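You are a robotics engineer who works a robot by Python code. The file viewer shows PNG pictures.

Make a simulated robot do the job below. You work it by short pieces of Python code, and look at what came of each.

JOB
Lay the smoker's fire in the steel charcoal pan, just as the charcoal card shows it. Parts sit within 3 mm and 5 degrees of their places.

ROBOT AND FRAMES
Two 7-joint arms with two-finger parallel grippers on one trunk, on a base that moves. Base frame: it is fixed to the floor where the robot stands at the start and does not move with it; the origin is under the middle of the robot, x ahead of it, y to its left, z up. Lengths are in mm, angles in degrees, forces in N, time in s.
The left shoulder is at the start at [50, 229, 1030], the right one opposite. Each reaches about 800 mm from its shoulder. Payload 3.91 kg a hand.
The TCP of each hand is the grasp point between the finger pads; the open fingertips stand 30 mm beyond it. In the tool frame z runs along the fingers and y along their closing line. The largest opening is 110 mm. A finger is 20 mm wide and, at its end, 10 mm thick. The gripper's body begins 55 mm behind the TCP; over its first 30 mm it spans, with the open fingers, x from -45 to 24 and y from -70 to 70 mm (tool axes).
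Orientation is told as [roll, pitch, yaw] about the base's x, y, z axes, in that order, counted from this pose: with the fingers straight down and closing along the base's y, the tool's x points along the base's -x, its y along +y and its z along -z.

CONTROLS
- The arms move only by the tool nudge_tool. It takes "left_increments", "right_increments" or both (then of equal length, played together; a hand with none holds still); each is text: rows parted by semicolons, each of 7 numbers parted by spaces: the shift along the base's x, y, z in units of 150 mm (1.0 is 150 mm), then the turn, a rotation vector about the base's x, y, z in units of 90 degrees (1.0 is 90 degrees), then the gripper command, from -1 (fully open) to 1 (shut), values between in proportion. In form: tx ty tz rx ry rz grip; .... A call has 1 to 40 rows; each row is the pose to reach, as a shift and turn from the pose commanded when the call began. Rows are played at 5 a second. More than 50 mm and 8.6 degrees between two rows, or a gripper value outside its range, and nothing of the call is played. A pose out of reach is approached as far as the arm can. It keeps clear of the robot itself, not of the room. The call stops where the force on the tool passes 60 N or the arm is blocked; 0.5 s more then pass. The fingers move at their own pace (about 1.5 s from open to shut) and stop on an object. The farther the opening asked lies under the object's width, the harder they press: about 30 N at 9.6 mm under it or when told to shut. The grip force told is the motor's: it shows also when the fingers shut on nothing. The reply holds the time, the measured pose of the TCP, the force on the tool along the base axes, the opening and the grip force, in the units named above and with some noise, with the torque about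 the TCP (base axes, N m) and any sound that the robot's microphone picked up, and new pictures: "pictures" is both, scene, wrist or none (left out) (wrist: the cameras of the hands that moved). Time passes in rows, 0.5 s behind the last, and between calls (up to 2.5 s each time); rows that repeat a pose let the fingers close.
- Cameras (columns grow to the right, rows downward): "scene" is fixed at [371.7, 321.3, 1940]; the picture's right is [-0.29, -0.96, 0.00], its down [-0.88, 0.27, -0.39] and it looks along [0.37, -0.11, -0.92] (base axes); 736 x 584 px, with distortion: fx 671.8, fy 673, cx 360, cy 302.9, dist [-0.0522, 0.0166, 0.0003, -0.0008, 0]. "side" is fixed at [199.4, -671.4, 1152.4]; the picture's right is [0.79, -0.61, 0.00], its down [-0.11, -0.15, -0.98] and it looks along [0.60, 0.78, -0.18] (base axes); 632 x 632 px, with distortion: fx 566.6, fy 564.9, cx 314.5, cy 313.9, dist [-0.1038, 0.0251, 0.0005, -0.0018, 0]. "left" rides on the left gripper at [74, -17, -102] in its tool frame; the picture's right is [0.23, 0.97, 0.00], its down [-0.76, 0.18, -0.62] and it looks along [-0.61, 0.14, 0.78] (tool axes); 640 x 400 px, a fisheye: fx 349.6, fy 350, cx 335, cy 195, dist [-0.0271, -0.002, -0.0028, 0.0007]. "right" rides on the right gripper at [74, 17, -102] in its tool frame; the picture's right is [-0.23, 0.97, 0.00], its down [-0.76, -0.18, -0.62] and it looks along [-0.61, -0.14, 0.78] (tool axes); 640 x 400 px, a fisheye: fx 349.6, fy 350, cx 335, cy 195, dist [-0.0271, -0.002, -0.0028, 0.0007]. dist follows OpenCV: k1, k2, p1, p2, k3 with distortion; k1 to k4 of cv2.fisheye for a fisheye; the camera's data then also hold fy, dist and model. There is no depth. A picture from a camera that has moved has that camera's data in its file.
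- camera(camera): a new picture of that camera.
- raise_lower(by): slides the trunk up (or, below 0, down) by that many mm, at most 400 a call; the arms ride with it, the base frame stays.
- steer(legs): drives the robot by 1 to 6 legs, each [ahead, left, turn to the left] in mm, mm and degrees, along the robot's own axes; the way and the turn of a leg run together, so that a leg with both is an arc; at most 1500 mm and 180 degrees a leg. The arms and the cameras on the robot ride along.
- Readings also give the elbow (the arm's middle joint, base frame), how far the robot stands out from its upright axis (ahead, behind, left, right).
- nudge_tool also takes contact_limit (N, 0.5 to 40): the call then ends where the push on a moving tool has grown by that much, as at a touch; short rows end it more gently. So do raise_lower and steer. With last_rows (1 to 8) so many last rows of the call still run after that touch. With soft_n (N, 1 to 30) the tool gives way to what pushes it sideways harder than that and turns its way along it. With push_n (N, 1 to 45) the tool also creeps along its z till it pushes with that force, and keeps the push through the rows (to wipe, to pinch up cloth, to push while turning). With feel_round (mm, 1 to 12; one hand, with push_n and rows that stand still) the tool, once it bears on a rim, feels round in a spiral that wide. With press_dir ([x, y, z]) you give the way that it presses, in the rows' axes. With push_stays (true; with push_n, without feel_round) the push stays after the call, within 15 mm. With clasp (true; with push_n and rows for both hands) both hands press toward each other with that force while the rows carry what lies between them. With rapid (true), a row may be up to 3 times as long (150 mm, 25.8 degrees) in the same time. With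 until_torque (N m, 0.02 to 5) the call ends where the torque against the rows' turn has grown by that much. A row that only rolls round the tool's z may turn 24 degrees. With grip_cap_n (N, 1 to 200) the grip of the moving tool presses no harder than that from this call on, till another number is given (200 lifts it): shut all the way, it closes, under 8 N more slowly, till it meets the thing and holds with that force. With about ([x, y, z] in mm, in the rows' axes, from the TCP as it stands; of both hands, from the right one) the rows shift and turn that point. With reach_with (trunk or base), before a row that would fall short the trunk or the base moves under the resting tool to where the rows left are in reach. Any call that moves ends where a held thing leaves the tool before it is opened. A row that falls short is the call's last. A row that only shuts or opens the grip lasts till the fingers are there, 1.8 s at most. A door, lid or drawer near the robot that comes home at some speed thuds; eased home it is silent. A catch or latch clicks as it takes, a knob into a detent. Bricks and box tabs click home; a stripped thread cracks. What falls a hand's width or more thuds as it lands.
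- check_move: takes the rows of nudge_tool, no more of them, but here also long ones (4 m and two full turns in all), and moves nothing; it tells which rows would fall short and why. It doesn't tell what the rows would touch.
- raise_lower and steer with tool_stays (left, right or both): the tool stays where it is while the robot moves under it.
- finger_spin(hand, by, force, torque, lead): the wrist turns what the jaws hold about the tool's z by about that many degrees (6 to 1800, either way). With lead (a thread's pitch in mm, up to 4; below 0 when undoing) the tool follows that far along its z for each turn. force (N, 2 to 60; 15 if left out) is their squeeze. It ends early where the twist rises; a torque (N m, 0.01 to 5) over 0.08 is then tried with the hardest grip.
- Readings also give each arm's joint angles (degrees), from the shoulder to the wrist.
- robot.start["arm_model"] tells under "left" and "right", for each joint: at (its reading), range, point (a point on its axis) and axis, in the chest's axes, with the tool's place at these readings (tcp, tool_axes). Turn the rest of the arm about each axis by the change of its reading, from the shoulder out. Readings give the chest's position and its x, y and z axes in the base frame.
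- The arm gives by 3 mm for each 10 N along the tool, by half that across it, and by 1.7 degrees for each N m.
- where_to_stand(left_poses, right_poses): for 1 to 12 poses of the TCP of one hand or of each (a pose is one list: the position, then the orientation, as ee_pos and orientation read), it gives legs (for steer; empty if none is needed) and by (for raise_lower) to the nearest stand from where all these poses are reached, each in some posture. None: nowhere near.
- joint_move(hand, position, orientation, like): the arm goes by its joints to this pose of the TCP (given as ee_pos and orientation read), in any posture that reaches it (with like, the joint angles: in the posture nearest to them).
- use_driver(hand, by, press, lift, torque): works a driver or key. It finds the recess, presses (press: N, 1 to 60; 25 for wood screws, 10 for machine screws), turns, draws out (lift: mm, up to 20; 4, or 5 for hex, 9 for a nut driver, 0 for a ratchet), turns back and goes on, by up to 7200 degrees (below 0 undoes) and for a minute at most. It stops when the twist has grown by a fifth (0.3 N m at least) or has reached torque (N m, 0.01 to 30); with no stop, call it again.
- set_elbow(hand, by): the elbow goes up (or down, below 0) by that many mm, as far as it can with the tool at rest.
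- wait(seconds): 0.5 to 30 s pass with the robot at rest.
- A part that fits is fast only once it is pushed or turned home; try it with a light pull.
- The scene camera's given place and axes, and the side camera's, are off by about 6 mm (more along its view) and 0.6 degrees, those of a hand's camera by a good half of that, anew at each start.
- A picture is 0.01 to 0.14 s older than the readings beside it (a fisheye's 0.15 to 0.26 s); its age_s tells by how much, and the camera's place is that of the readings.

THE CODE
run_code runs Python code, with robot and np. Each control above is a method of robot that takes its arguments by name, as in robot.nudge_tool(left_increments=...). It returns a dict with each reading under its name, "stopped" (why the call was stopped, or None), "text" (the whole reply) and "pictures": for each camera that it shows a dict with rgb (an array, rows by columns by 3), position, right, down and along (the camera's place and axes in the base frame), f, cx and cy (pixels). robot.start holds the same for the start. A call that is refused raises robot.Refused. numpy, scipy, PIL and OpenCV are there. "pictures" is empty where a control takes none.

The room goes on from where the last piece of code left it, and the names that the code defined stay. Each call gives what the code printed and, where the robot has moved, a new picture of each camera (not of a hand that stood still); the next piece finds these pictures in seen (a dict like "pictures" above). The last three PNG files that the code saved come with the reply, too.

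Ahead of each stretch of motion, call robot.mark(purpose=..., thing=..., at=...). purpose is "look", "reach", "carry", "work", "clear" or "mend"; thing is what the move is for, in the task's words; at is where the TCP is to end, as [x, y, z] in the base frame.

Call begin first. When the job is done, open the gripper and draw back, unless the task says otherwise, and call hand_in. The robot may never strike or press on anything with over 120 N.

Request:
begin()

```text
The code runs in /workdir/runs/start0.
time_s: 0.0
left_ee_pos: [340.7, 287.4, 1067.1]
left_orientation: [-0.1, 0.0, 0.1]
left_ft_force: [0.2, -0.1, -0.4]
left_torque: [0.03, -0.01, -0.01]
left_grip_width: 109.9
left_finger_force: 0.0
left_joint angles: [-7.4, 130.3, 32.4, 112.3, 135.0, -91.8, 37.6]
left_elbow: [95.0, 457.9, 1238.3]
right_ee_pos: [401.0, -110.7, 1161.5]
right_orientation: [0.0, 0.1, -0.1]
right_ft_force: [0.4, -0.4, -0.2]
right_torque: [-0.01, -0.02, 0.01]
right_grip_width: 110.2
right_finger_force: 0.1
right_joint angles: [129.2, 25.6, -85.1, 80.8, -55.8, 115.2, -115.3]
right_elbow: [274.7, -347.1, 1212.0]
trunk travel left (down, up): [-250.0, 253.0]
robot x, y, heading: [0.7, -0.6, 0.0]
stands out: [447.0, 295.0, 534.0, 410.0]
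chest position: [0.8, 0.5, 1029.9]
chest axes: [[1.0, 0.0, 0.0], [0.0, 1.0, 0.0], [0.0, 0.0, 1.0]]
at 0 s; pictures: scene, right, left, side
```

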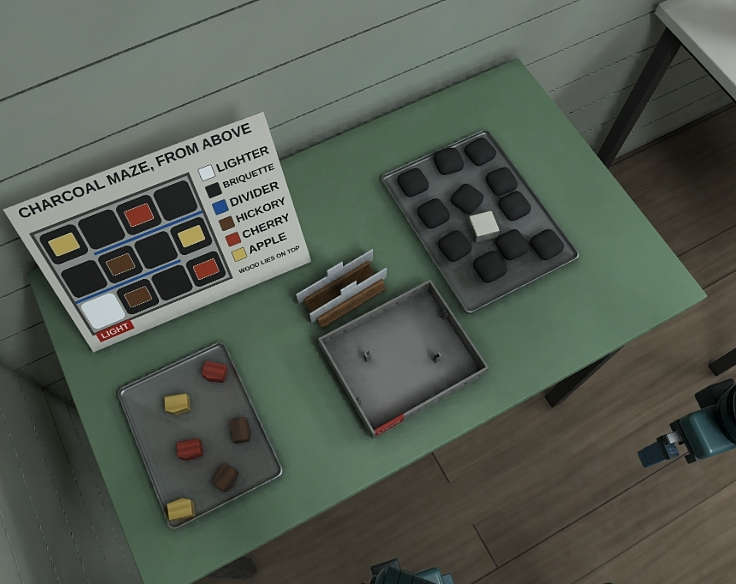

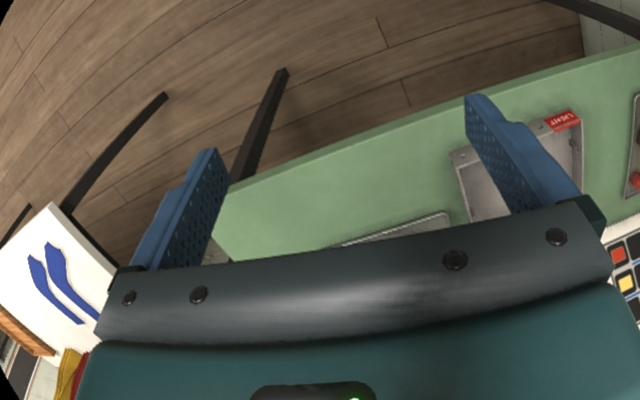

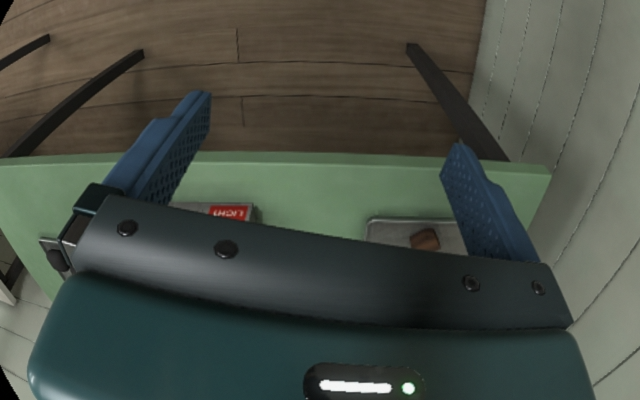

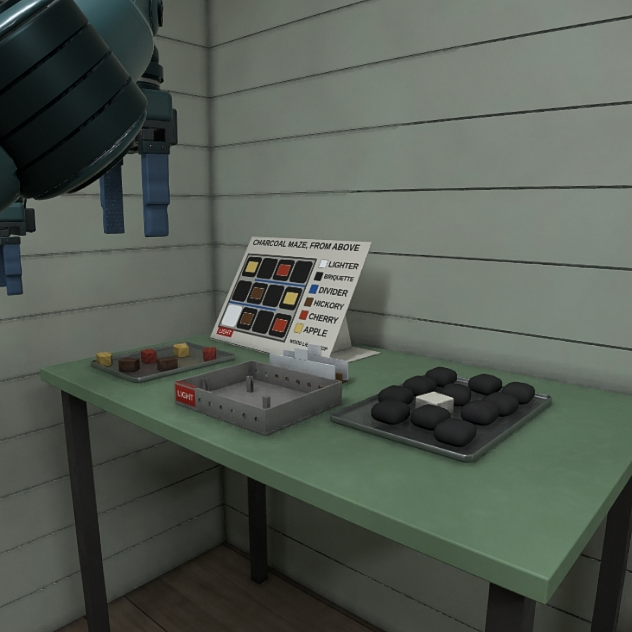

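```python
import cv2, numpy as np
from PIL import Image
S=robot.start
print(S.keys())
for k,v in S['pictures'].items():
    print(k,{a:(b if a!='rgb' else b.shape) for a,b in v.items()})
print(S['arm_model'])
def crop(img,box,s,name):
    x0,y0,x1,y1=box
    c=cv2.resize(img[y0:y1,x0:x1],None,fx=s,fy=s,interpolation=cv2.INTER_CUBIC)
    Image.fromarray(c).save(name)
sc=S['pictures']['scene']['rgb']; sd=S['pictures']['side']['rgb']
crop(sc,(0,100,320,360),4,'a.png')
crop(sc,(280,230,500,450),5,'b.png')
crop(sd,(160,320,380,450),6,'c.png')
```

```text
dict_keys(['stopped', 'text', 'time_s', 'left_ee_pos', 'left_orientation', 'left_ft_force', 'left_torque', 'left_grip_width', 'left_finger_force', 'left_joint angles', 'left_elbow', 'right_ee_pos', 'right_orientation', 'right_ft_force', 'right_torque', 'right_grip_width', 'right_finger_force', 'right_joint angles', 'right_elbow', 'trunk travel left (down, up)', 'robot x, y, heading', 'stands out', 'chest position', 'chest axes', 'pictures', 'arm_model'])
scene {'position': array([ 371.7,  321.3, 1940. ]), 'right': array([-0.291 , -0.9567,  0.    ]), 'down': array([-0.8827,  0.2685, -0.3856]), 'along': array([ 0.3689, -0.1122, -0.9227]), 'f': 671.8, 'cx': 360.0, 'cy': 302.9, 'fy': 673.0, 'dist': array([-0.0522,  0.0166,  0.0003, -0.0008,  0.    ]), 'model': 'radial', 'age_s': 0.036, 'rgb': (584, 736, 3)}
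right {'position': array([ 326.3,  -93.3, 1262.7]), 'right': array([0.2292, 0.9734, 0.0016]), 'down': array([ 0.761 , -0.1802,  0.6233]), 'along': array([ 0.607 , -0.1416, -0.782 ]), 'f': 349.6, 'cx': 335.0, 'cy': 195.0, 'fy': 350.0, 'dist': array([-0.0271, -0.002 , -0.0028,  0.0007]), 'model': 'fisheye', 'age_s': 0.195, 'rgb': (400, 640, 3)}
left {'position': array([ 264.9,  268.8, 1170.8]), 'right': array([-0.2267,  0.974 , -0.001 ]), 'down': array([0.7621, 0.178 , 0.6225]), 'along': array([ 0.6065,  0.1404, -0.7826]), 'f': 349.6, 'cx': 335.0, 'cy': 195.0, 'fy': 350.0, 'dist': array([-0.0271, -0.002 , -0.0028,  0.0007]), 'model': 'fisheye', 'age_s': 0.227, 'rgb': (400, 640, 3)}
side {'position': array([ 199.4, -671.4, 1152.4]), 'right': array([ 0.7922, -0.6102,  0.    ]), 'down': array([-0.1119, -0.1453, -0.983 ]), 'along': array([ 0.5999,  0.7788, -0.1834]), 'f': 566.6, 'cx': 314.5, 'cy': 313.9, 'fy': 564.9, 'dist': array([-0.1038,  0.0251,  0.0005, -0.0018,  0.    ]), 'model': 'radial', 'age_s': 0.023, 'rgb': (632, 632, 3)}
{'left': {'at': [-7.39, 130.26, 32.44, 112.3, 134.97, -91.81, 37.63], 'range': [[-66.0, 170.0], [-23.0, 147.0], [-147.0, 147.0], [2.0, 144.0], [-164.0, 164.0], [-115.0, 115.0], [-172.0, 172.0]], 'point': [[50.0, 164.6, 0.0], [50.0, 229.0, 0.0], [57.7, 300.0, 59.6], [93.6, 458.6, 204.6], [177.8, 411.5, 221.8], [339.3, 287.0, 228.3], [339.3, 287.0, 173.3]], 'axis': [[0.0, -1.0, 0.0], [0.9917, 0.0, -0.1287], [-0.0832, -0.7631, -0.6409], [0.4491, 0.5454, -0.7077], [-0.7915, 0.6103, -0.032], [-0.6106, -0.7919, 0.0009], [0.0002, 0.0009, 1.0]], 'slides': [False, False, False, False, False, False, False], 'tcp': [339.3, 286.8, 38.3], 'tool_axes': [[-1.0, 0.0002, 0.0002], [0.0002, 1.0, -0.0009], [-0.0002, -0.0009, -1.0]]}, 'right': {'at': [129.19, 25.61, -85.07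, 80.77, -55.84, 115.16, -115.32], 'range': [[-66.0, 170.0], [-23.0, 147.0], [-147.0, 147.0], [2.0, 144.0], [-164.0, 164.0], [-115.0, 115.0], [-172.0, 172.0]], 'point': [[50.0, -164.6, 0.0], [50.0, -229.0, 0.0], [115.0, -269.2, 53.0], [272.2, -345.0, 183.4], [322.4, -278.0, 234.5], [401.5, -111.2, 321.3], [401.6, -111.2, 266.3]], 'axis': [[0.0, -1.0, 0.0], [0.6319, 0.0, -0.7751], [0.6989, -0.4323, 0.5698], [-0.6584, -0.0775, 0.7487], [0.388, 0.8174, 0.4258], [-0.9034, 0.4288, 0.0], [0.0003, 0.0007, -1.0]], 'slides': [False, False, False, False, False, False, False], 'tcp': [401.6, -111.1, 131.3], 'tool_axes': [[-1.0, 0.0012, -0.0003], [0.0012, 1.0, 0.0007], [0.0003, 0.0007, -1.0]]}}
at 0 s; pictures: a.png, b.png, c.png
```

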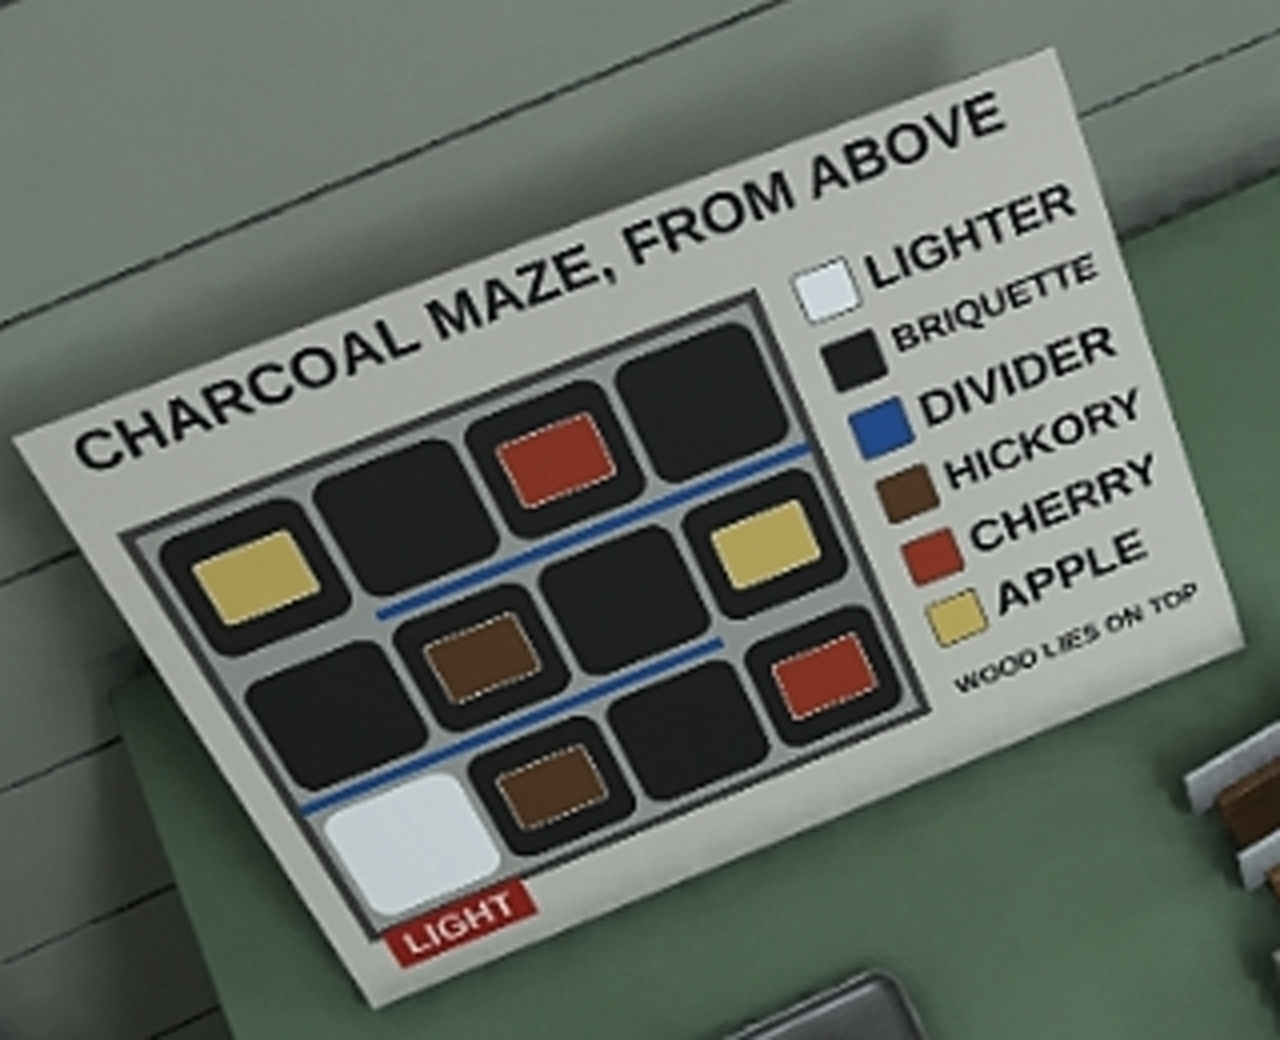

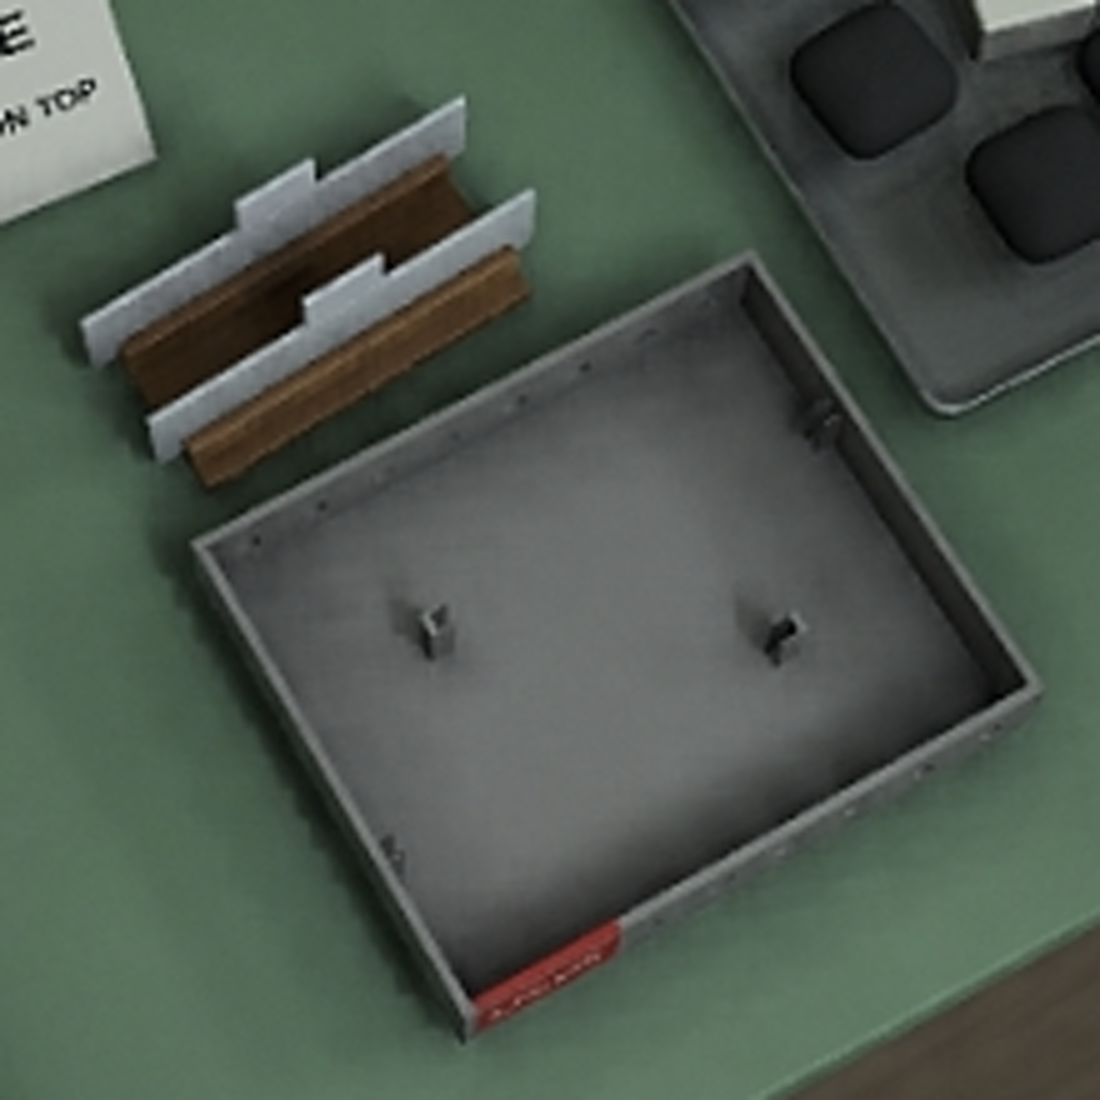

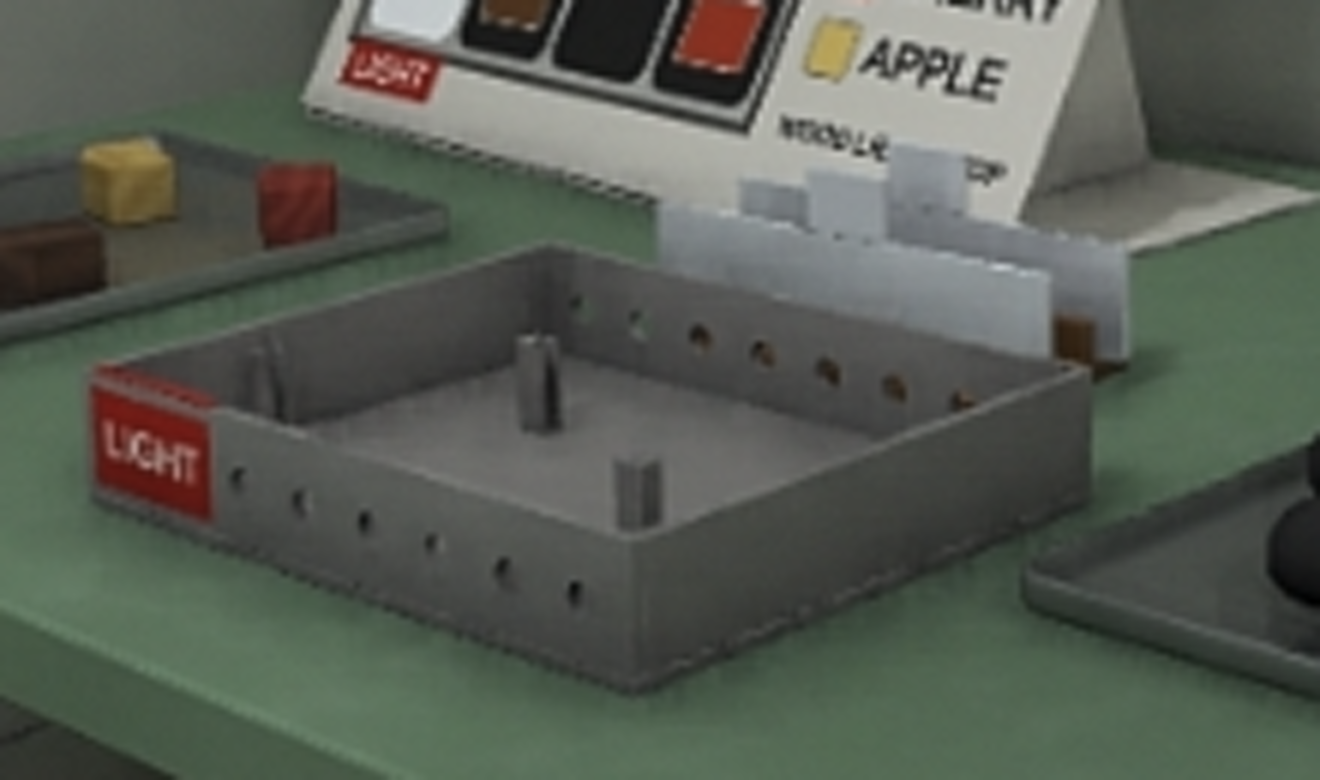

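```python
def avg(cam,n=8):
    ims=[];p=None
    for i in range(n):
        r=robot.camera(camera=cam); p=r['pictures'][cam]; ims.append(p['rgb'].astype(np.float32))
    p=dict(p); p['rgb']=np.clip(np.mean(ims,0)+.5,0,255).astype(np.uint8); p['std']=np.std(ims,0).mean()
    return p
SC=avg('scene');SD=avg('side')
print(SC['std'],SD['std'],SC['position'],SD['position'])
def crop(img,box,s,name,g=1.0,grid=0):
    x0,y0,x1,y1=box
    c=cv2.resize(img[y0:y1,x0:x1],None,fx=s,fy=s,interpolation=cv2.INTER_CUBIC)
    if g!=1: c=(255*(c/255.)**g).astype(np.uint8)
    c=np.ascontiguousarray(c)
    if grid:
        for x in range((x0//grid+1)*grid,x1,grid):
            X=int((x-x0+.5)*s); cv2.line(c,(X,0),(X,8),(255,255,0),1); cv2.putText(c,str(x),(X-12,20),0,.4,(255,255,0),1)
        for y in range((y0//grid+1)*grid,y1,grid):
            Y=int((y-y0+.5)*s); cv2.line(c,(0,Y),(8,Y),(255,255,0),1); cv2.putText(c,str(y),(10,Y+4),0,.4,(255,255,0),1)
    Image.fromarray(c).save(name)
crop(SC['rgb'],(370,120,590,320),5,'a.png',.7,20)
crop(SC['rgb'],(105,330,305,540),5,'b.png',.7,20)
crop(SD['rgb'],(320,350,560,470),6,'c.png',.7,20)
```

```text
0.6908827 0.69225943 [ 371.7  321.3 1940. ] [ 199.4 -671.4 1152.4]
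at 0 s; pictures: a.png, b.png, c.png
```

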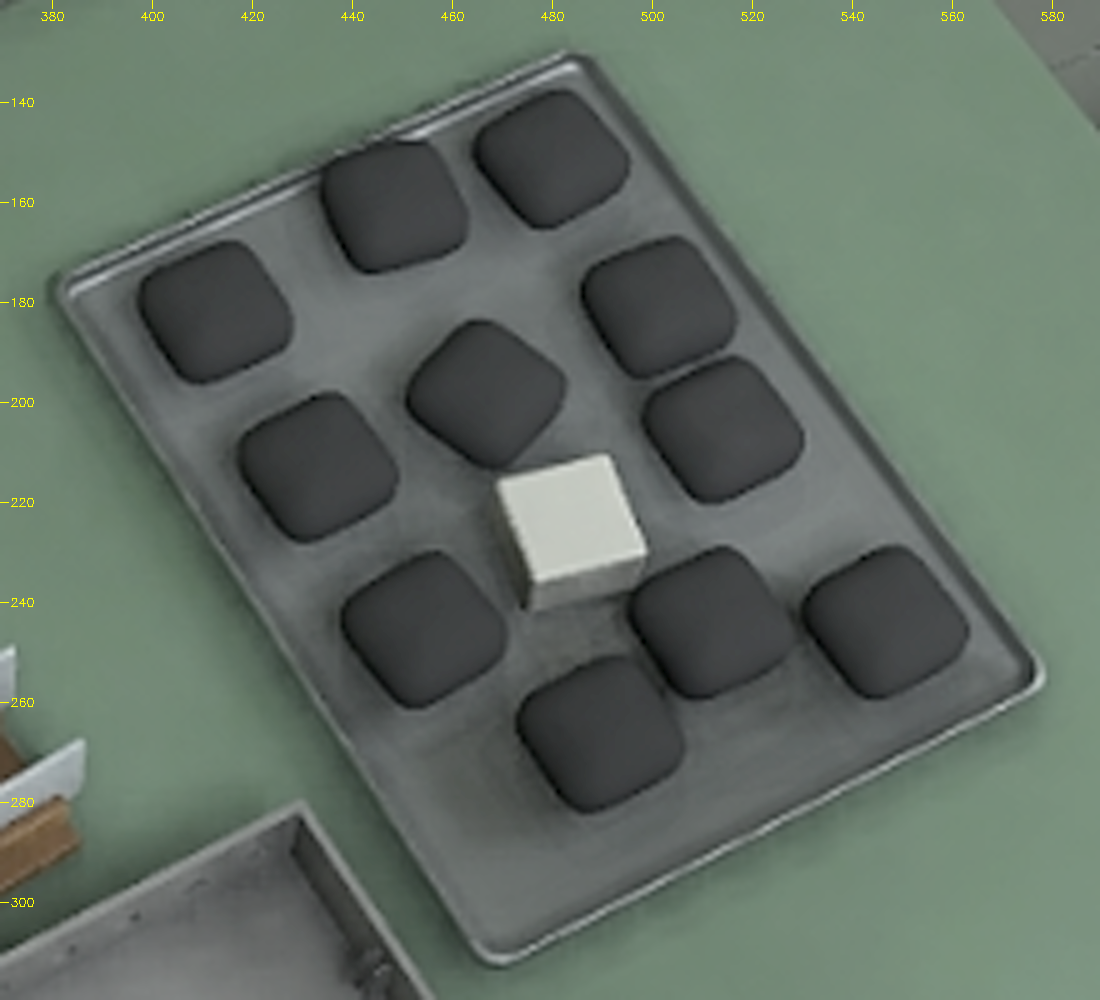

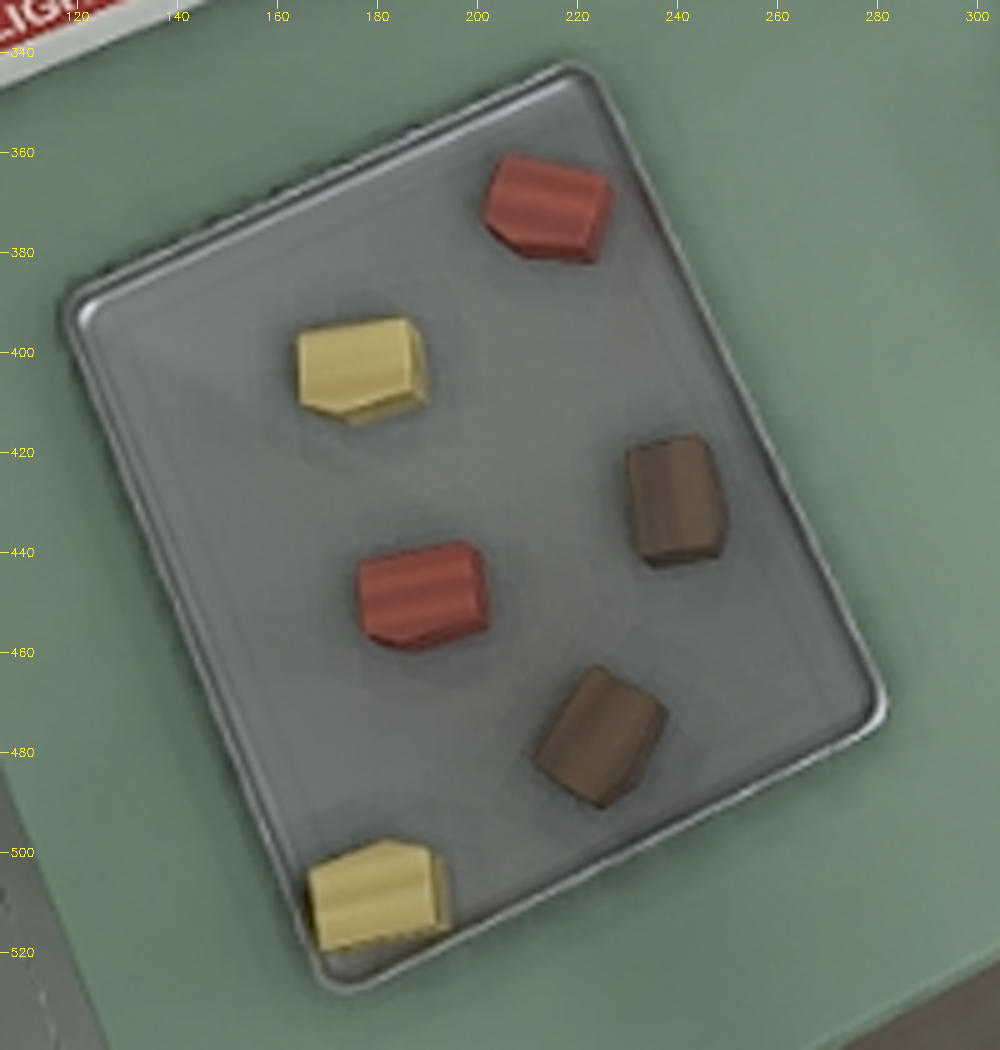

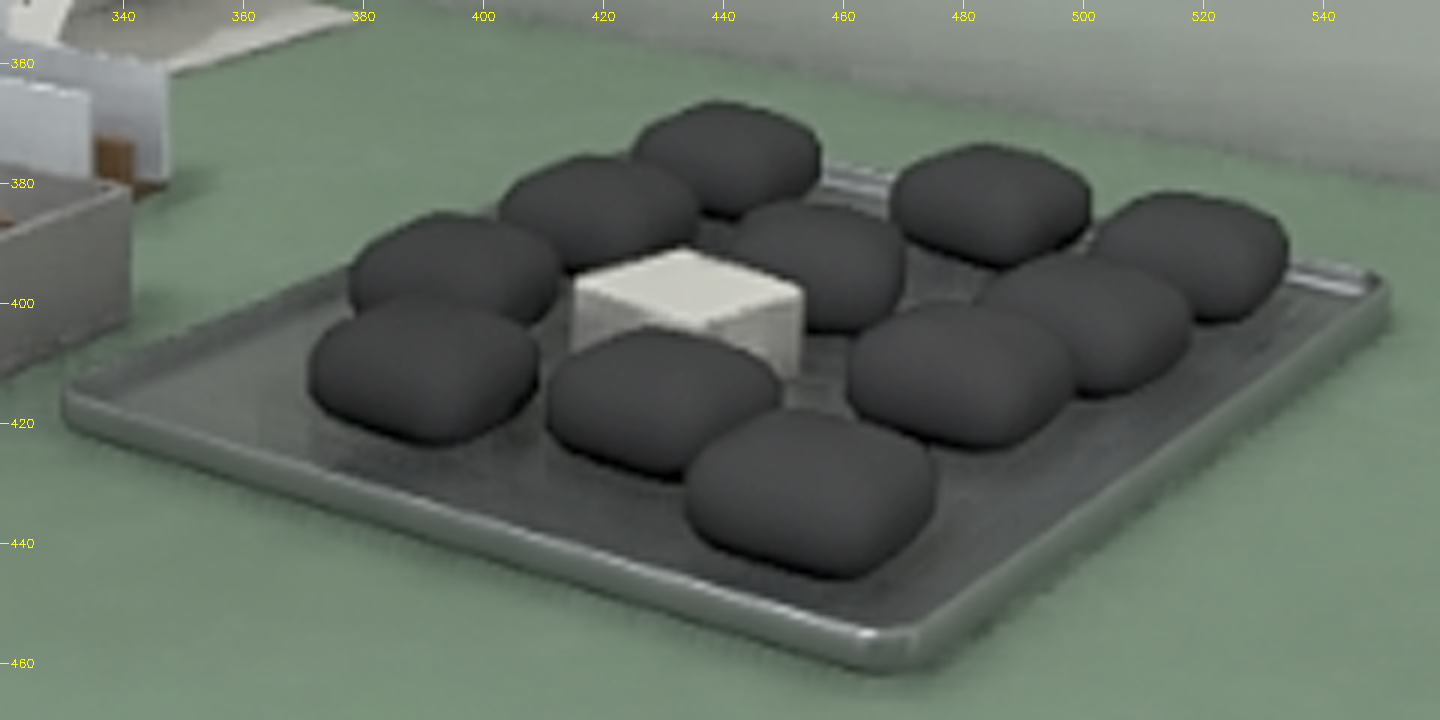

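```python
from scipy.spatial.transform import Rotation as Rot
from scipy.optimize import least_squares
def camR(c):
    R=np.array([c['right'],c['down'],c['along']],float)
    u,_,vt=np.linalg.svd(R); return u@vt
def K(c): return np.array([[c['f'],0,c['cx']],[0,c['fy'],c['cy']],[0,0,1.]])
def proj(c,P):
    P=np.atleast_2d(np.array(P,float)); X=(P-c['position'])@camR(c).T
    d=c['dist']
    if c['model']=='fisheye':
        r=np.hypot(X[:,0],X[:,1]); th=np.arctan2(r,X[:,2]); t2=th*th
        td=th*(1+d[0]*t2+d[1]*t2**2+d[2]*t2**3+d[3]*t2**4); s=td/np.maximum(r,1e-9)
        x=X[:,0]*s;y=X[:,1]*s
    else:
        a=X[:,0]/X[:,2];b=X[:,1]/X[:,2];r2=a*a+b*b;k=1+d[0]*r2+d[1]*r2**2+d[4]*r2**3
        x=a*k+2*d[2]*a*b+d[3]*(r2+2*a*a); y=b*k+d[2]*(r2+2*b*b)+2*d[3]*a*b
    return np.c_[x*c['f']+c['cx'],y*c['fy']+c['cy']]
def ray(c,uv):
    uv=np.atleast_2d(np.array(uv,float))
    if c['model']=='fisheye':
        x=(uv[:,0]-c['cx'])/c['f'];y=(uv[:,1]-c['cy'])/c['fy'];td=np.hypot(x,y);th=td.copy();d=c['dist']
        for i in range(30):
            t2=th*th; th=td/(1+d[0]*t2+d[1]*t2**2+d[2]*t2**3+d[3]*t2**4)
        s=np.sin(th)/np.maximum(td,1e-9); v=np.c_[x*s,y*s,np.cos(th)]
    else:
        n=cv2.undistortPoints(uv.reshape(-1,1,2),K(c),np.array(c['dist'],float)).reshape(-1,2)
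        v=np.c_[n,np.ones(len(n))]; v/=np.linalg.norm(v,axis=1)[:,None]
    return v@camR(c)
def onz(c,uv,z):
    d=ray(c,uv); t=(z-c['position'][2])/d[:,2]; return c['position']+d*t[:,None]
def tri(obs):
    A=np.zeros((3,3));b=np.zeros(3)
    for c,uv in obs:
        d=ray(c,uv)[0];M=np.eye(3)-np.outer(d,d);A+=M;b+=M@c['position']
    P=np.linalg.solve(A,b)
    return P,[np.round(proj(c,P)[0]-uv,1) for c,uv in obs]
np.set_printoptions(precision=1,suppress=True,linewidth=160)
crop(SC['rgb'],(310,270,500,445),7,'a.png',.7,10)
crop(SC['rgb'],(285,240,400,335),10,'b.png',.7,10)
crop(SD['rgb'],(165,335,360,442),8,'c.png',.7,10)
```

```text
at 0 s; pictures: a.png, b.png, c.png
```

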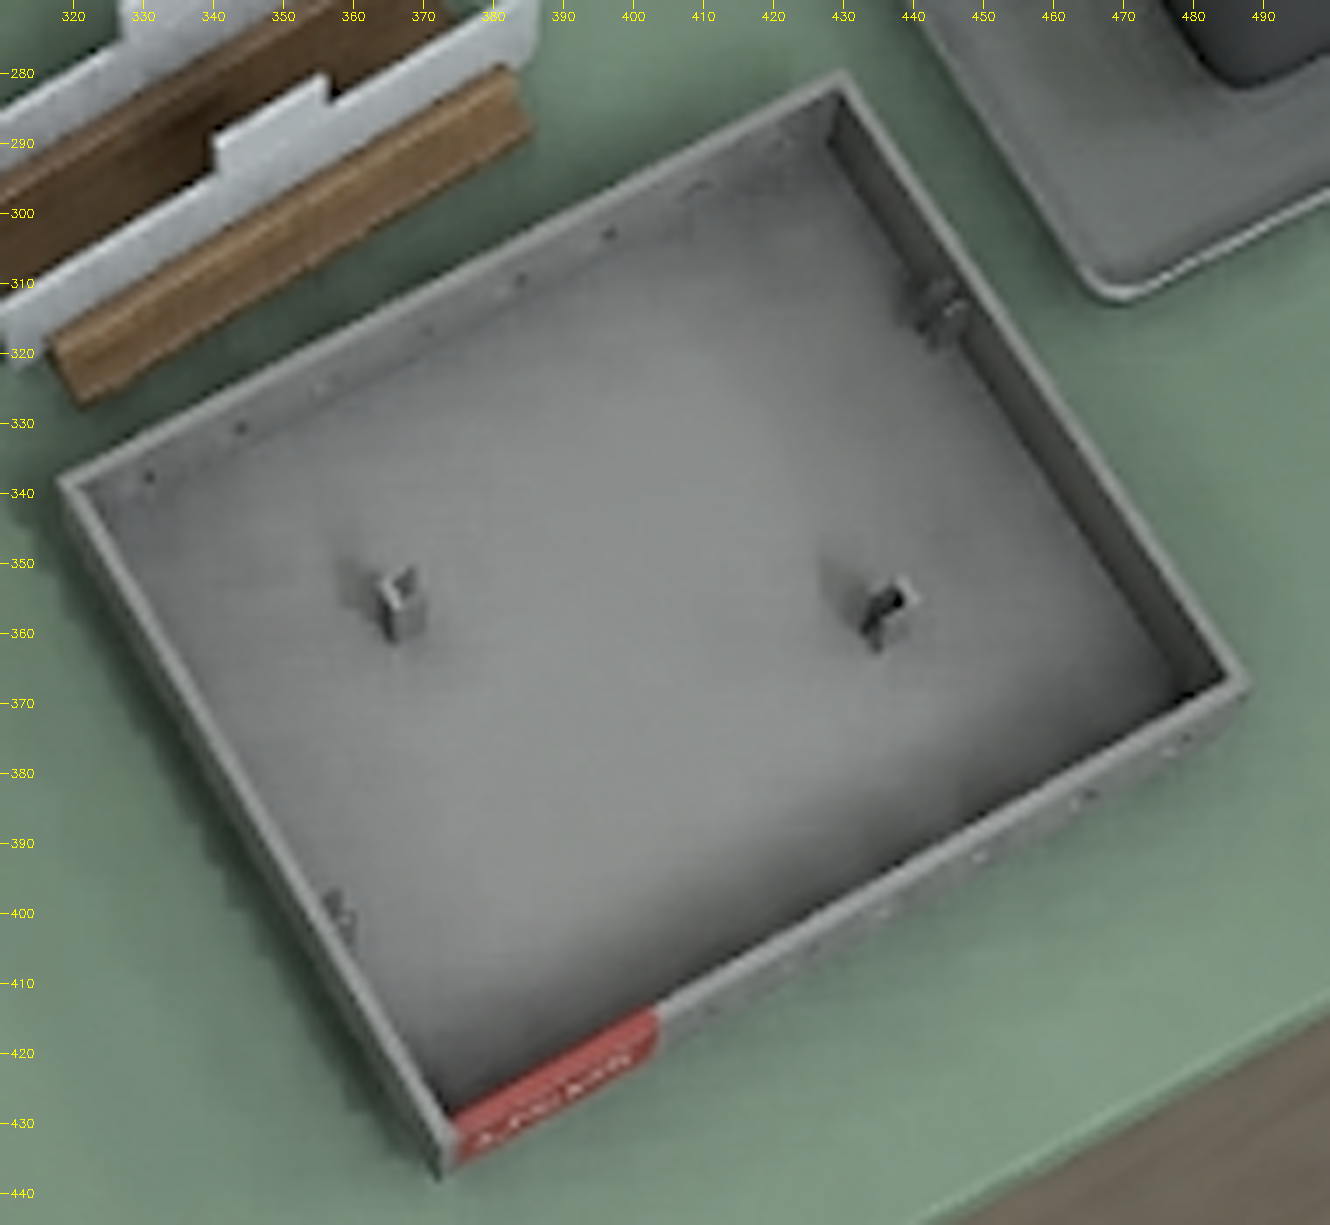

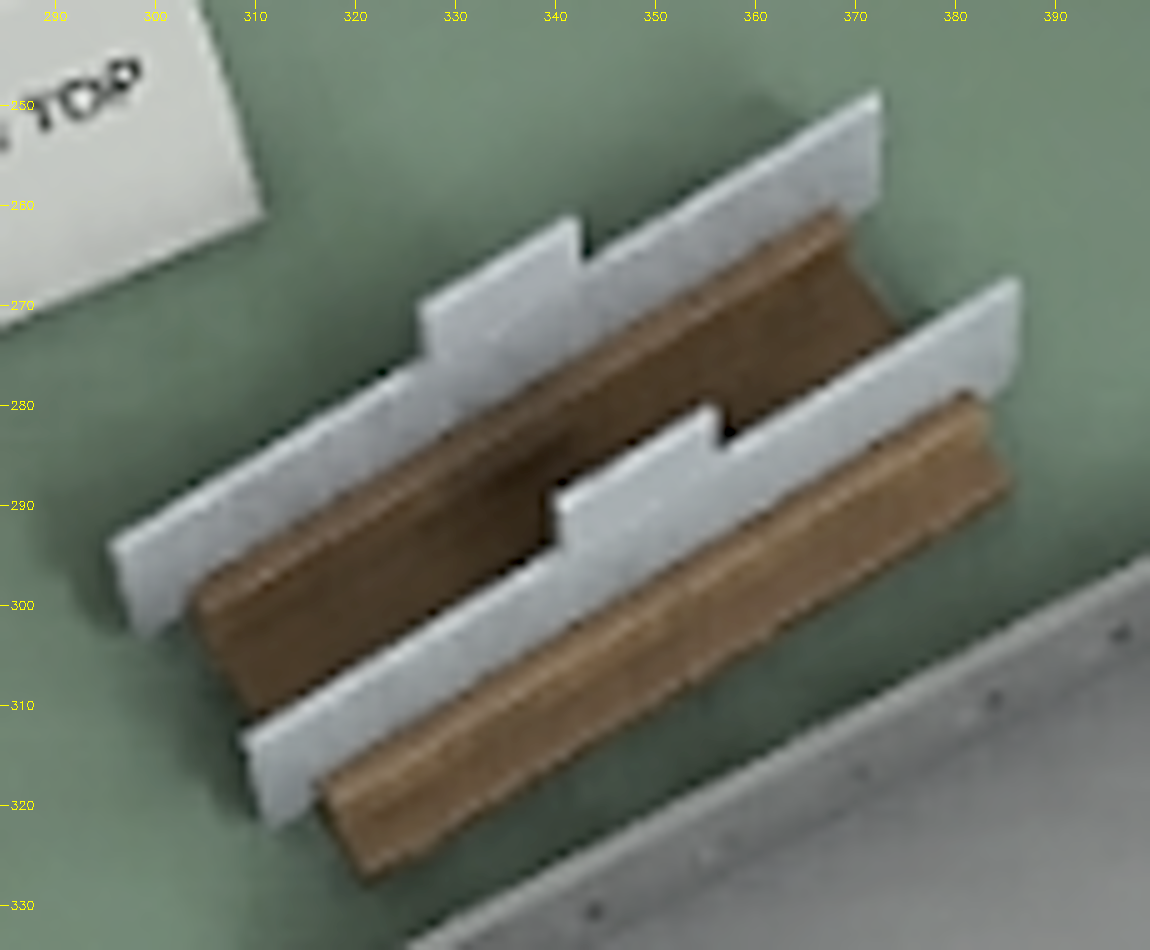

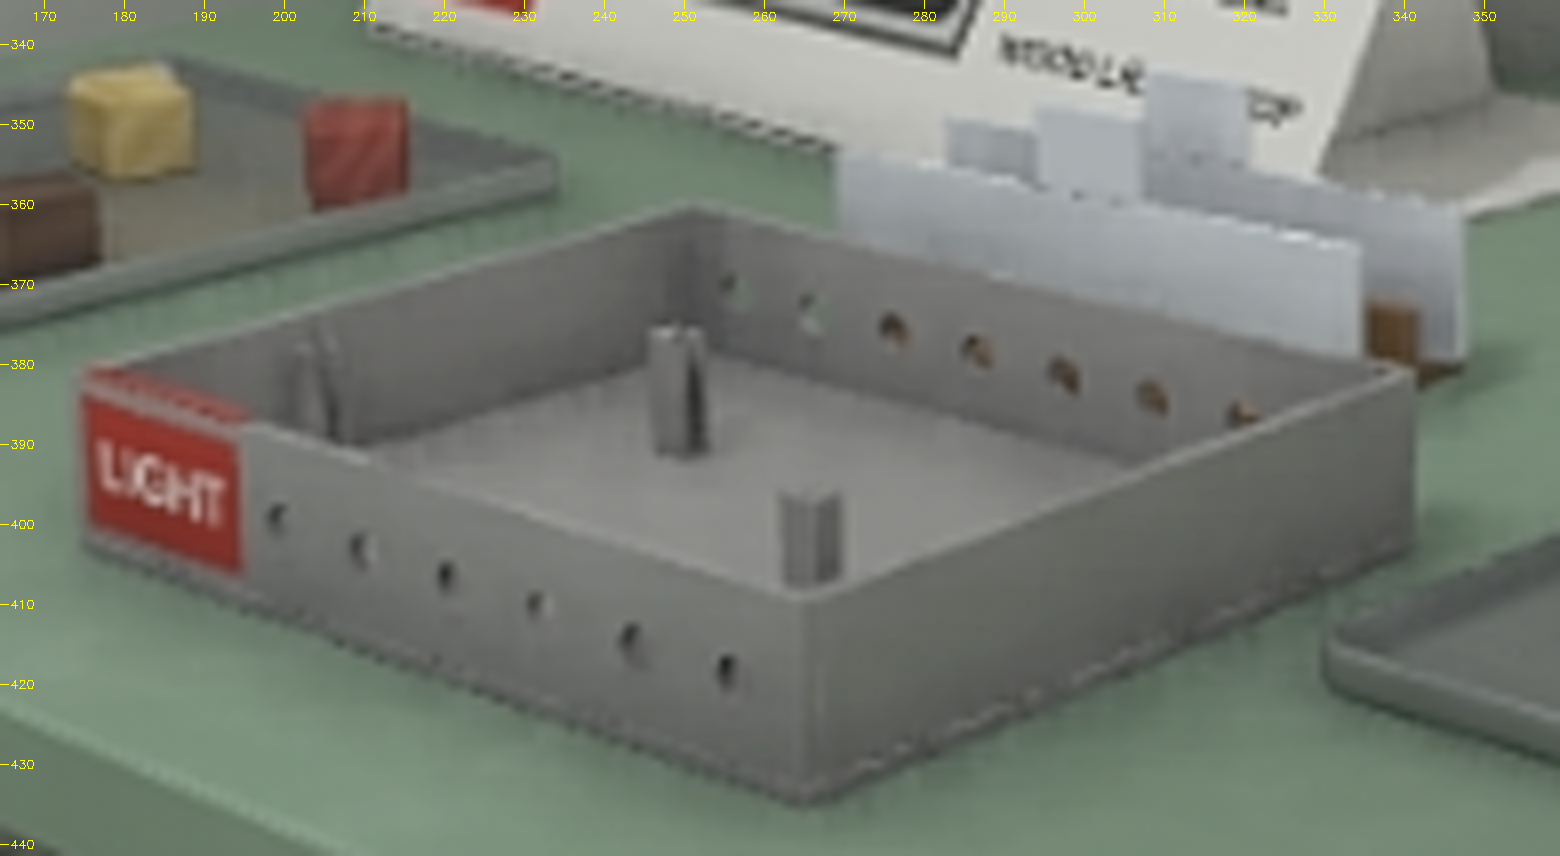

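```python
def U(o,s,X,Y): return np.array([o[0]+X/s-.5,o[1]+Y/s-.5])
a=lambda X,Y:U((310,270),7,X,Y); b=lambda X,Y:U((285,240),10,X,Y); c=lambda X,Y:U((165,335),8,X,Y)
d=lambda X,Y:U((370,120),5,X,Y); e=lambda X,Y:U((320,350),6,X,Y)
pairs={'panFL':(a(57,480),c(692,200)),'panFR':(a(842,69),c(1415,367)),'panNR':(a(1253,682),c(803,600)),'panNL':(a(443,1142),c(80,373)),
'panNLb':(a(440,1180),c(84,548)),
'postFar':(a(398,585),c(678,328)),'postNear':(a(897,597),c(812,490)),
'nTL':(b(243,737),c(837,150)),'nTR':(b(1018,277),c(1360,242)),'ntabL':(b(555,495),c(1037,108)),'ntabR':(b(713,405),c(1142,117)),
'fTL':(b(110,543),c(947,120)),'fTR':(b(878,90),c(1465,205)),'ftabL':(b(420,303),c(1145,73)),'ftabR':(b(575,215),c(1250,87)),'fBR':(b(876,210),c(1465,362)),
'L_FL':(d(496,479),e(683,248)),'L_FR':(d(609,453),e(803,289)),'L_NR':(d(648,550),e(697,324)),'L_NL':(d(533,578),e(574,283))}
T={}
for k,(p,q) in pairs.items():
    T[k],r=tri([(SC,p),(SD,q)]); print(k,T[k],r)
for p,q in [('panFL','panFR'),('panNL','panNR'),('panNL','panFL'),('panNR','panFR'),('nTL','nTR'),('fTL','fTR'),('ntabL','ntabR'),('L_FL','L_FR'),('L_FR','L_NR')]:
    v=T[q]-T[p]; print(p,q,np.linalg.norm(v).round(1),np.degrees(np.arctan2(v[1],v[0])).round(1))
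```

```text
panFL [766.8 276.8 853.7] [array([ 0.2, -1.2]), array([-1. ,  0.4])]
panFR [815.6  55.7 854.7] [array([ 0.4, -1.6]), array([-1.5,  0.7])]
panNR [632.1  14.9 854.5] [array([ 0.1, -0.9]), array([-1. ,  0.4])]
panNL [583.8 234.9 853.3] [array([ 0.1, -1.3]), array([-1.1,  0.3])]
panNLb [582.9 235.2 812.8] [array([ 0. , -1.1]), array([-1. ,  0.3])]
postFar [718.7 204.1 846.5] [array([ 0.1, -1.1]), array([-1. ,  0.4])]
postNear [680.5  88.1 846.2] [array([ 0.2, -1.3]), array([-1.2,  0.5])]
nTL [812.7 279.7 859. ] [array([ 0.1, -0.8]), array([-0.7,  0.3])]
nTR [857.3 124.1 861.1] [array([ 0.3, -1.2]), array([-1. ,  0.5])]
ntabL [831.6 217.2 879.7] [array([ 0.1, -0.7]), array([-0.5,  0.2])]
ntabR [839.8 186.1 882. ] [array([ 0.2, -1.1]), array([-0.9,  0.4])]
fTL [855.5 292.3 857.8] [array([ 0.2, -0.9]), array([-0.7,  0.3])]
fTR [900.8 136.6 860.1] [array([ 0.3, -1.2]), array([-1. ,  0.5])]
ftabL [873.9 229.4 879.9] [array([ 0.2, -0.8]), array([-0.7,  0.3])]
ftabR [882.7 198.4 880.6] [array([ 0.3, -1.2]), array([-1. ,  0.5])]
fBR [898.8 136.4 819.6] [array([ 0.6, -2.3]), array([-2.,  1.])]
L_FL [923.8 -61.2 843.4] [array([ 0.6, -1.6]), array([-1.6,  0.9])]
L_FR [ 922.  -106.2  843.4] [array([ 0.6, -1.6]), array([-1.6,  0.9])]
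L_NR [ 879.1 -105.   842.6] [array([ 0.5, -1.5]), array([-1.5,  0.9])]
L_NL [880.5 -59.5 842. ] [array([ 0.4, -1.3]), array([-1.3,  0.7])]
panFL panFR 226.5 -77.5
panNL panNR 225.2 -77.6
panNL panFL 187.6 12.9
panNR panFR 187.9 12.5
nTL nTR 161.9 -74.0
fTL fTR 162.2 -73.8
ntabL ntabR 32.3 -75.3
L_FL L_FR 45.0 -92.4
L_FR L_NR 42.9 178.5
at 0 s; pictures: none, as the robot has not moved
```

```python
def ortho(c,cx,cy,w,h,z,s,yaw=0,name=None,g=.7,grid=20):
    # picture: up = +x' , right = -y'
    W=int(w*s);H=int(h*s)
    jj,ii=np.meshgrid(np.arange(W),np.arange(H))
    yy=-(jj+.5-W/2)/s; xx=-(ii+.5-H/2)/s
    ca,sa=np.cos(np.radians(yaw)),np.sin(np.radians(yaw))
    P=np.c_[(cx+ca*xx-sa*yy).ravel(),(cy+sa*xx+ca*yy).ravel(),np.full(W*H,z)]
    uv=proj(c,P).astype(np.float32)
    im=cv2.remap(c['rgb'],uv[:,0].reshape(H,W),uv[:,1].reshape(H,W),cv2.INTER_CUBIC)
    raw=im.copy()
    im=np.ascontiguousarray((255*(im/255.)**g).astype(np.uint8))
    if grid:
        ox,oy=(cx,cy) if yaw==0 else (0,0)
        for y in np.arange(np.ceil((oy-w/2)/grid)*grid,oy+w/2,grid):
            X=int(W/2-(y-oy)*s); cv2.line(im,(X,0),(X,8),(255,255,0),1); cv2.putText(im,str(int(y)),(X-12,20),0,.4,(255,255,0),1)
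        for x in np.arange(np.ceil((ox-h/2)/grid)*grid,ox+h/2,grid):
            Y=int(H/2-(x-ox)*s); cv2.line(im,(0,Y),(8,Y),(255,255,0),1); cv2.putText(im,str(int(x)),(10,Y+4),0,.4,(255,255,0),1)
    if name: Image.fromarray(im).save(name)
    return raw,im
_=ortho(SC,830,150,1300,800,812,1.1,name='a.png',grid=50)
# card homography from its four corners
A=lambda X,Y:U((0,100),4,X,Y)
cs=np.array([A(12,437),A(1054,46),A(1246,648),A(376,1008)])
crop(SD['rgb'],(200,228,385,368),7,'c.png',1,10)
n=cv2.undistortPoints(cs.reshape(-1,1,2),K(SC),SC['dist']).reshape(-1,2)
cs2=[np.array(x) for x in [(251.5,236.5),(371,241.5),(329,357),(210,338)]]
CP=[tri([(SC,p),(SD,q)]) for p,q in zip(cs,cs2)]
for x in CP: print(x)
CP=np.array([x[0] for x in CP]); print([np.linalg.norm(CP[i]-CP[(i+1)%4]) for i in range(4)])
```

```text
(array([1021.9,  684.8, 1076.1]), [array([ 0.2, -1.2]), array([-0.6,  0.3])])
(array([1079.3,  266.2, 1078.4]), [array([ 0.6, -1.7]), array([-1. ,  0.7])])
(array([929.3, 242.9, 835.3]), [array([ 1.5, -6.2]), array([-5. ,  2.3])])
(array([873.6, 664.2, 811.9]), [array([ 0.2, -1.3]), array([-0.8,  0.3])])
[np.float64(422.4700962630799), np.float64(286.59820300886815), np.float64(425.65518076414793), np.float64(303.6950485578993)]
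at 0 s; pictures: a.png, c.png
```

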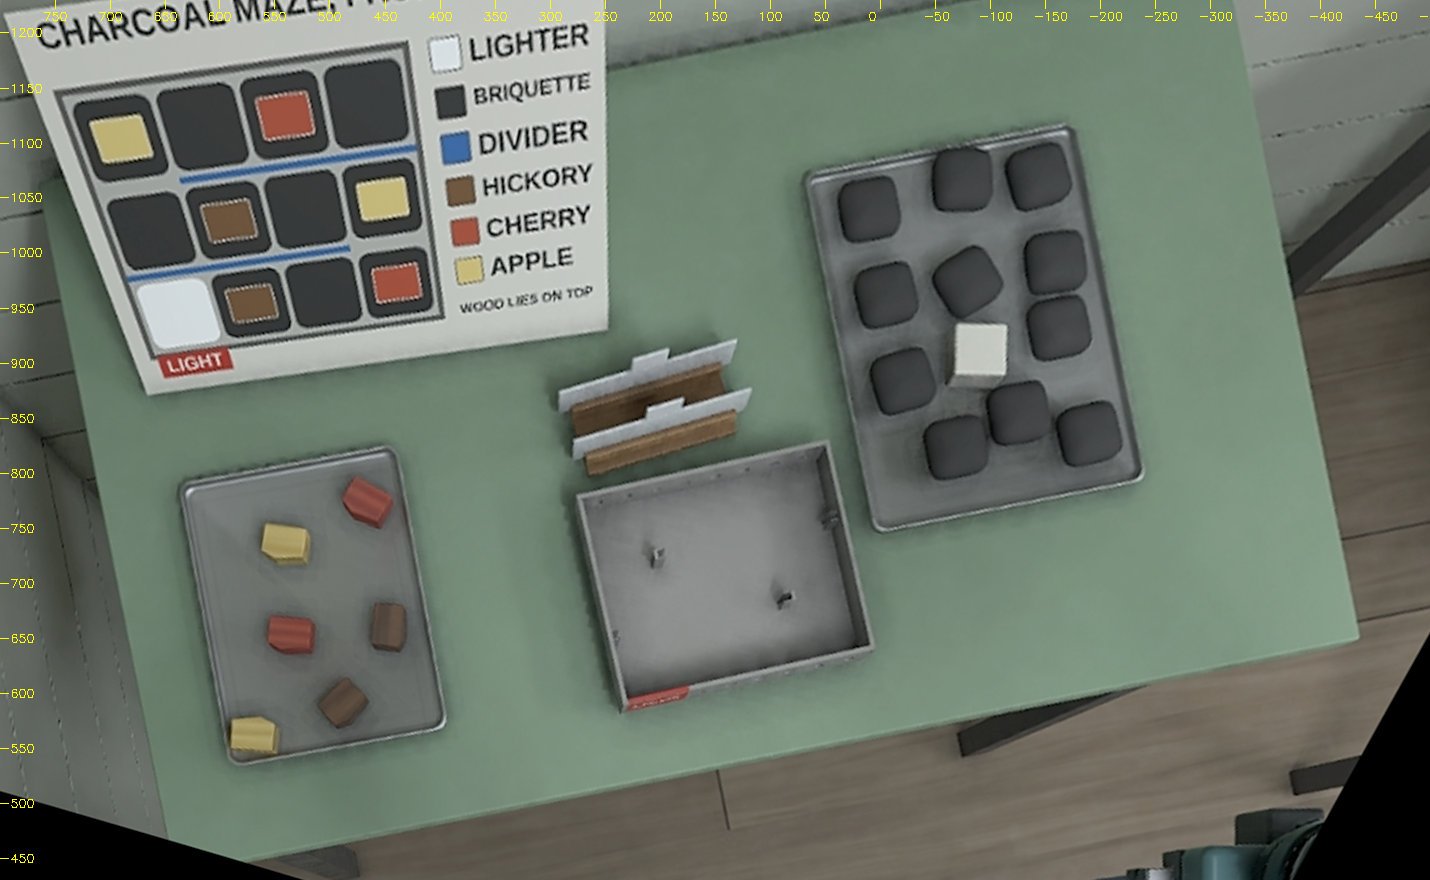

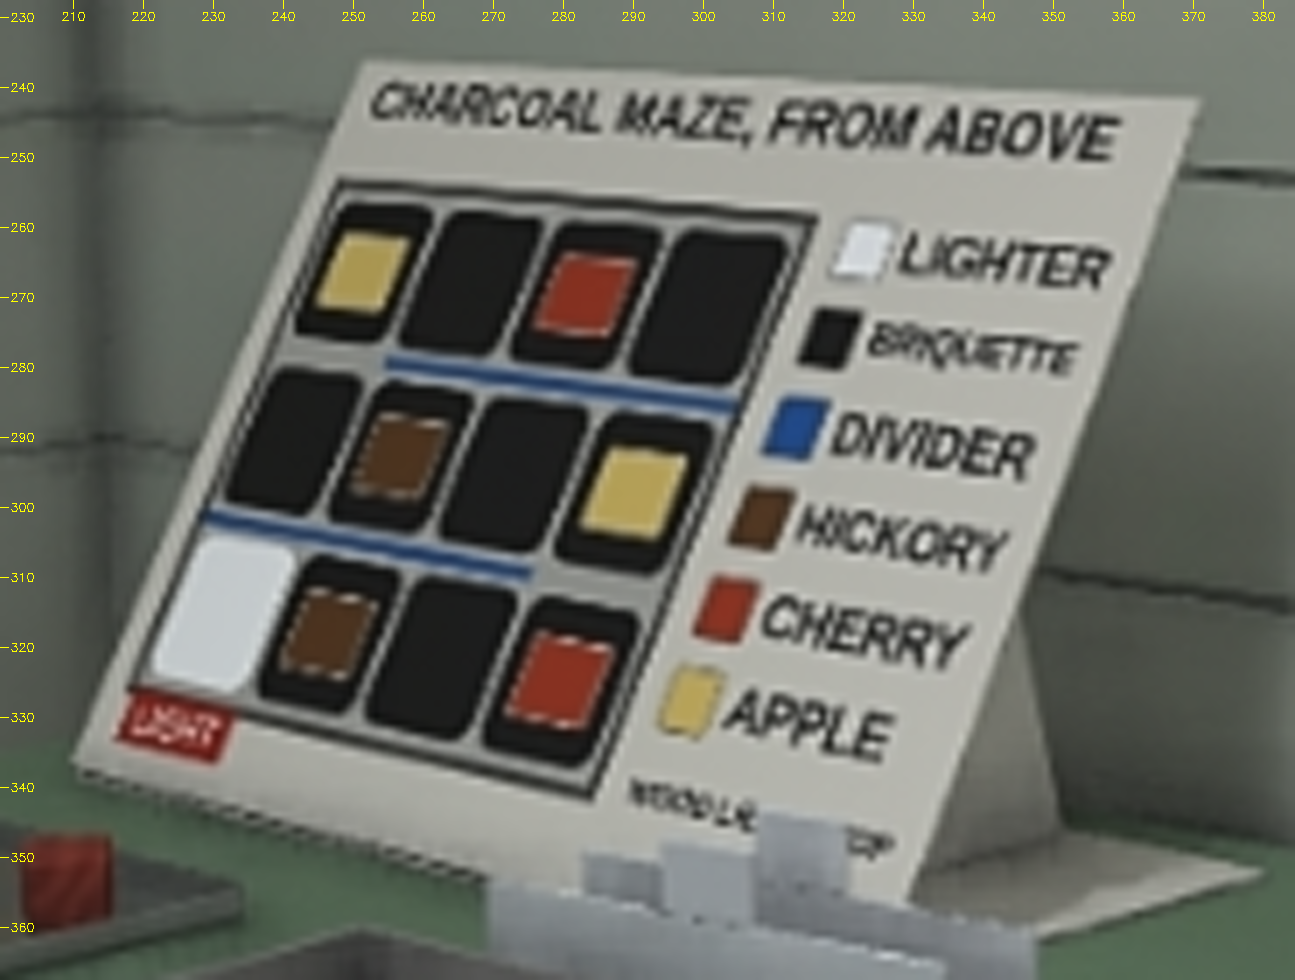

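```python
Wc,Hc,s=422,304,3.4
n=cv2.undistortPoints(cs.reshape(-1,1,2),K(SC),SC['dist']).reshape(-1,2)
H=cv2.getPerspectiveTransform(np.float32([[0,0],[Wc*s,0],[Wc*s,Hc*s],[0,Hc*s]]),np.float32(n))
jj,ii=np.meshgrid(np.arange(int(Wc*s)),np.arange(int(Hc*s)))
q=np.c_[jj.ravel(),ii.ravel(),np.ones(jj.size)]@H.T; q/=q[:,2:]
uv=proj(SC,SC['position']+q@camR(SC)).astype(np.float32)
card=cv2.remap(SC['rgb'],uv[:,0].reshape(jj.shape),uv[:,1].reshape(jj.shape),cv2.INTER_CUBIC)
Image.fromarray(card).save('a.png')
_=ortho(SC,699.6,145.6,260,220,853.5,5,yaw=12.6,name='b.png',grid=10)
_=ortho(SC,930,-85,300,360,829,3.4,name='c.png',grid=20)
```

```text
at 0 s; pictures: a.png, b.png, c.png
```

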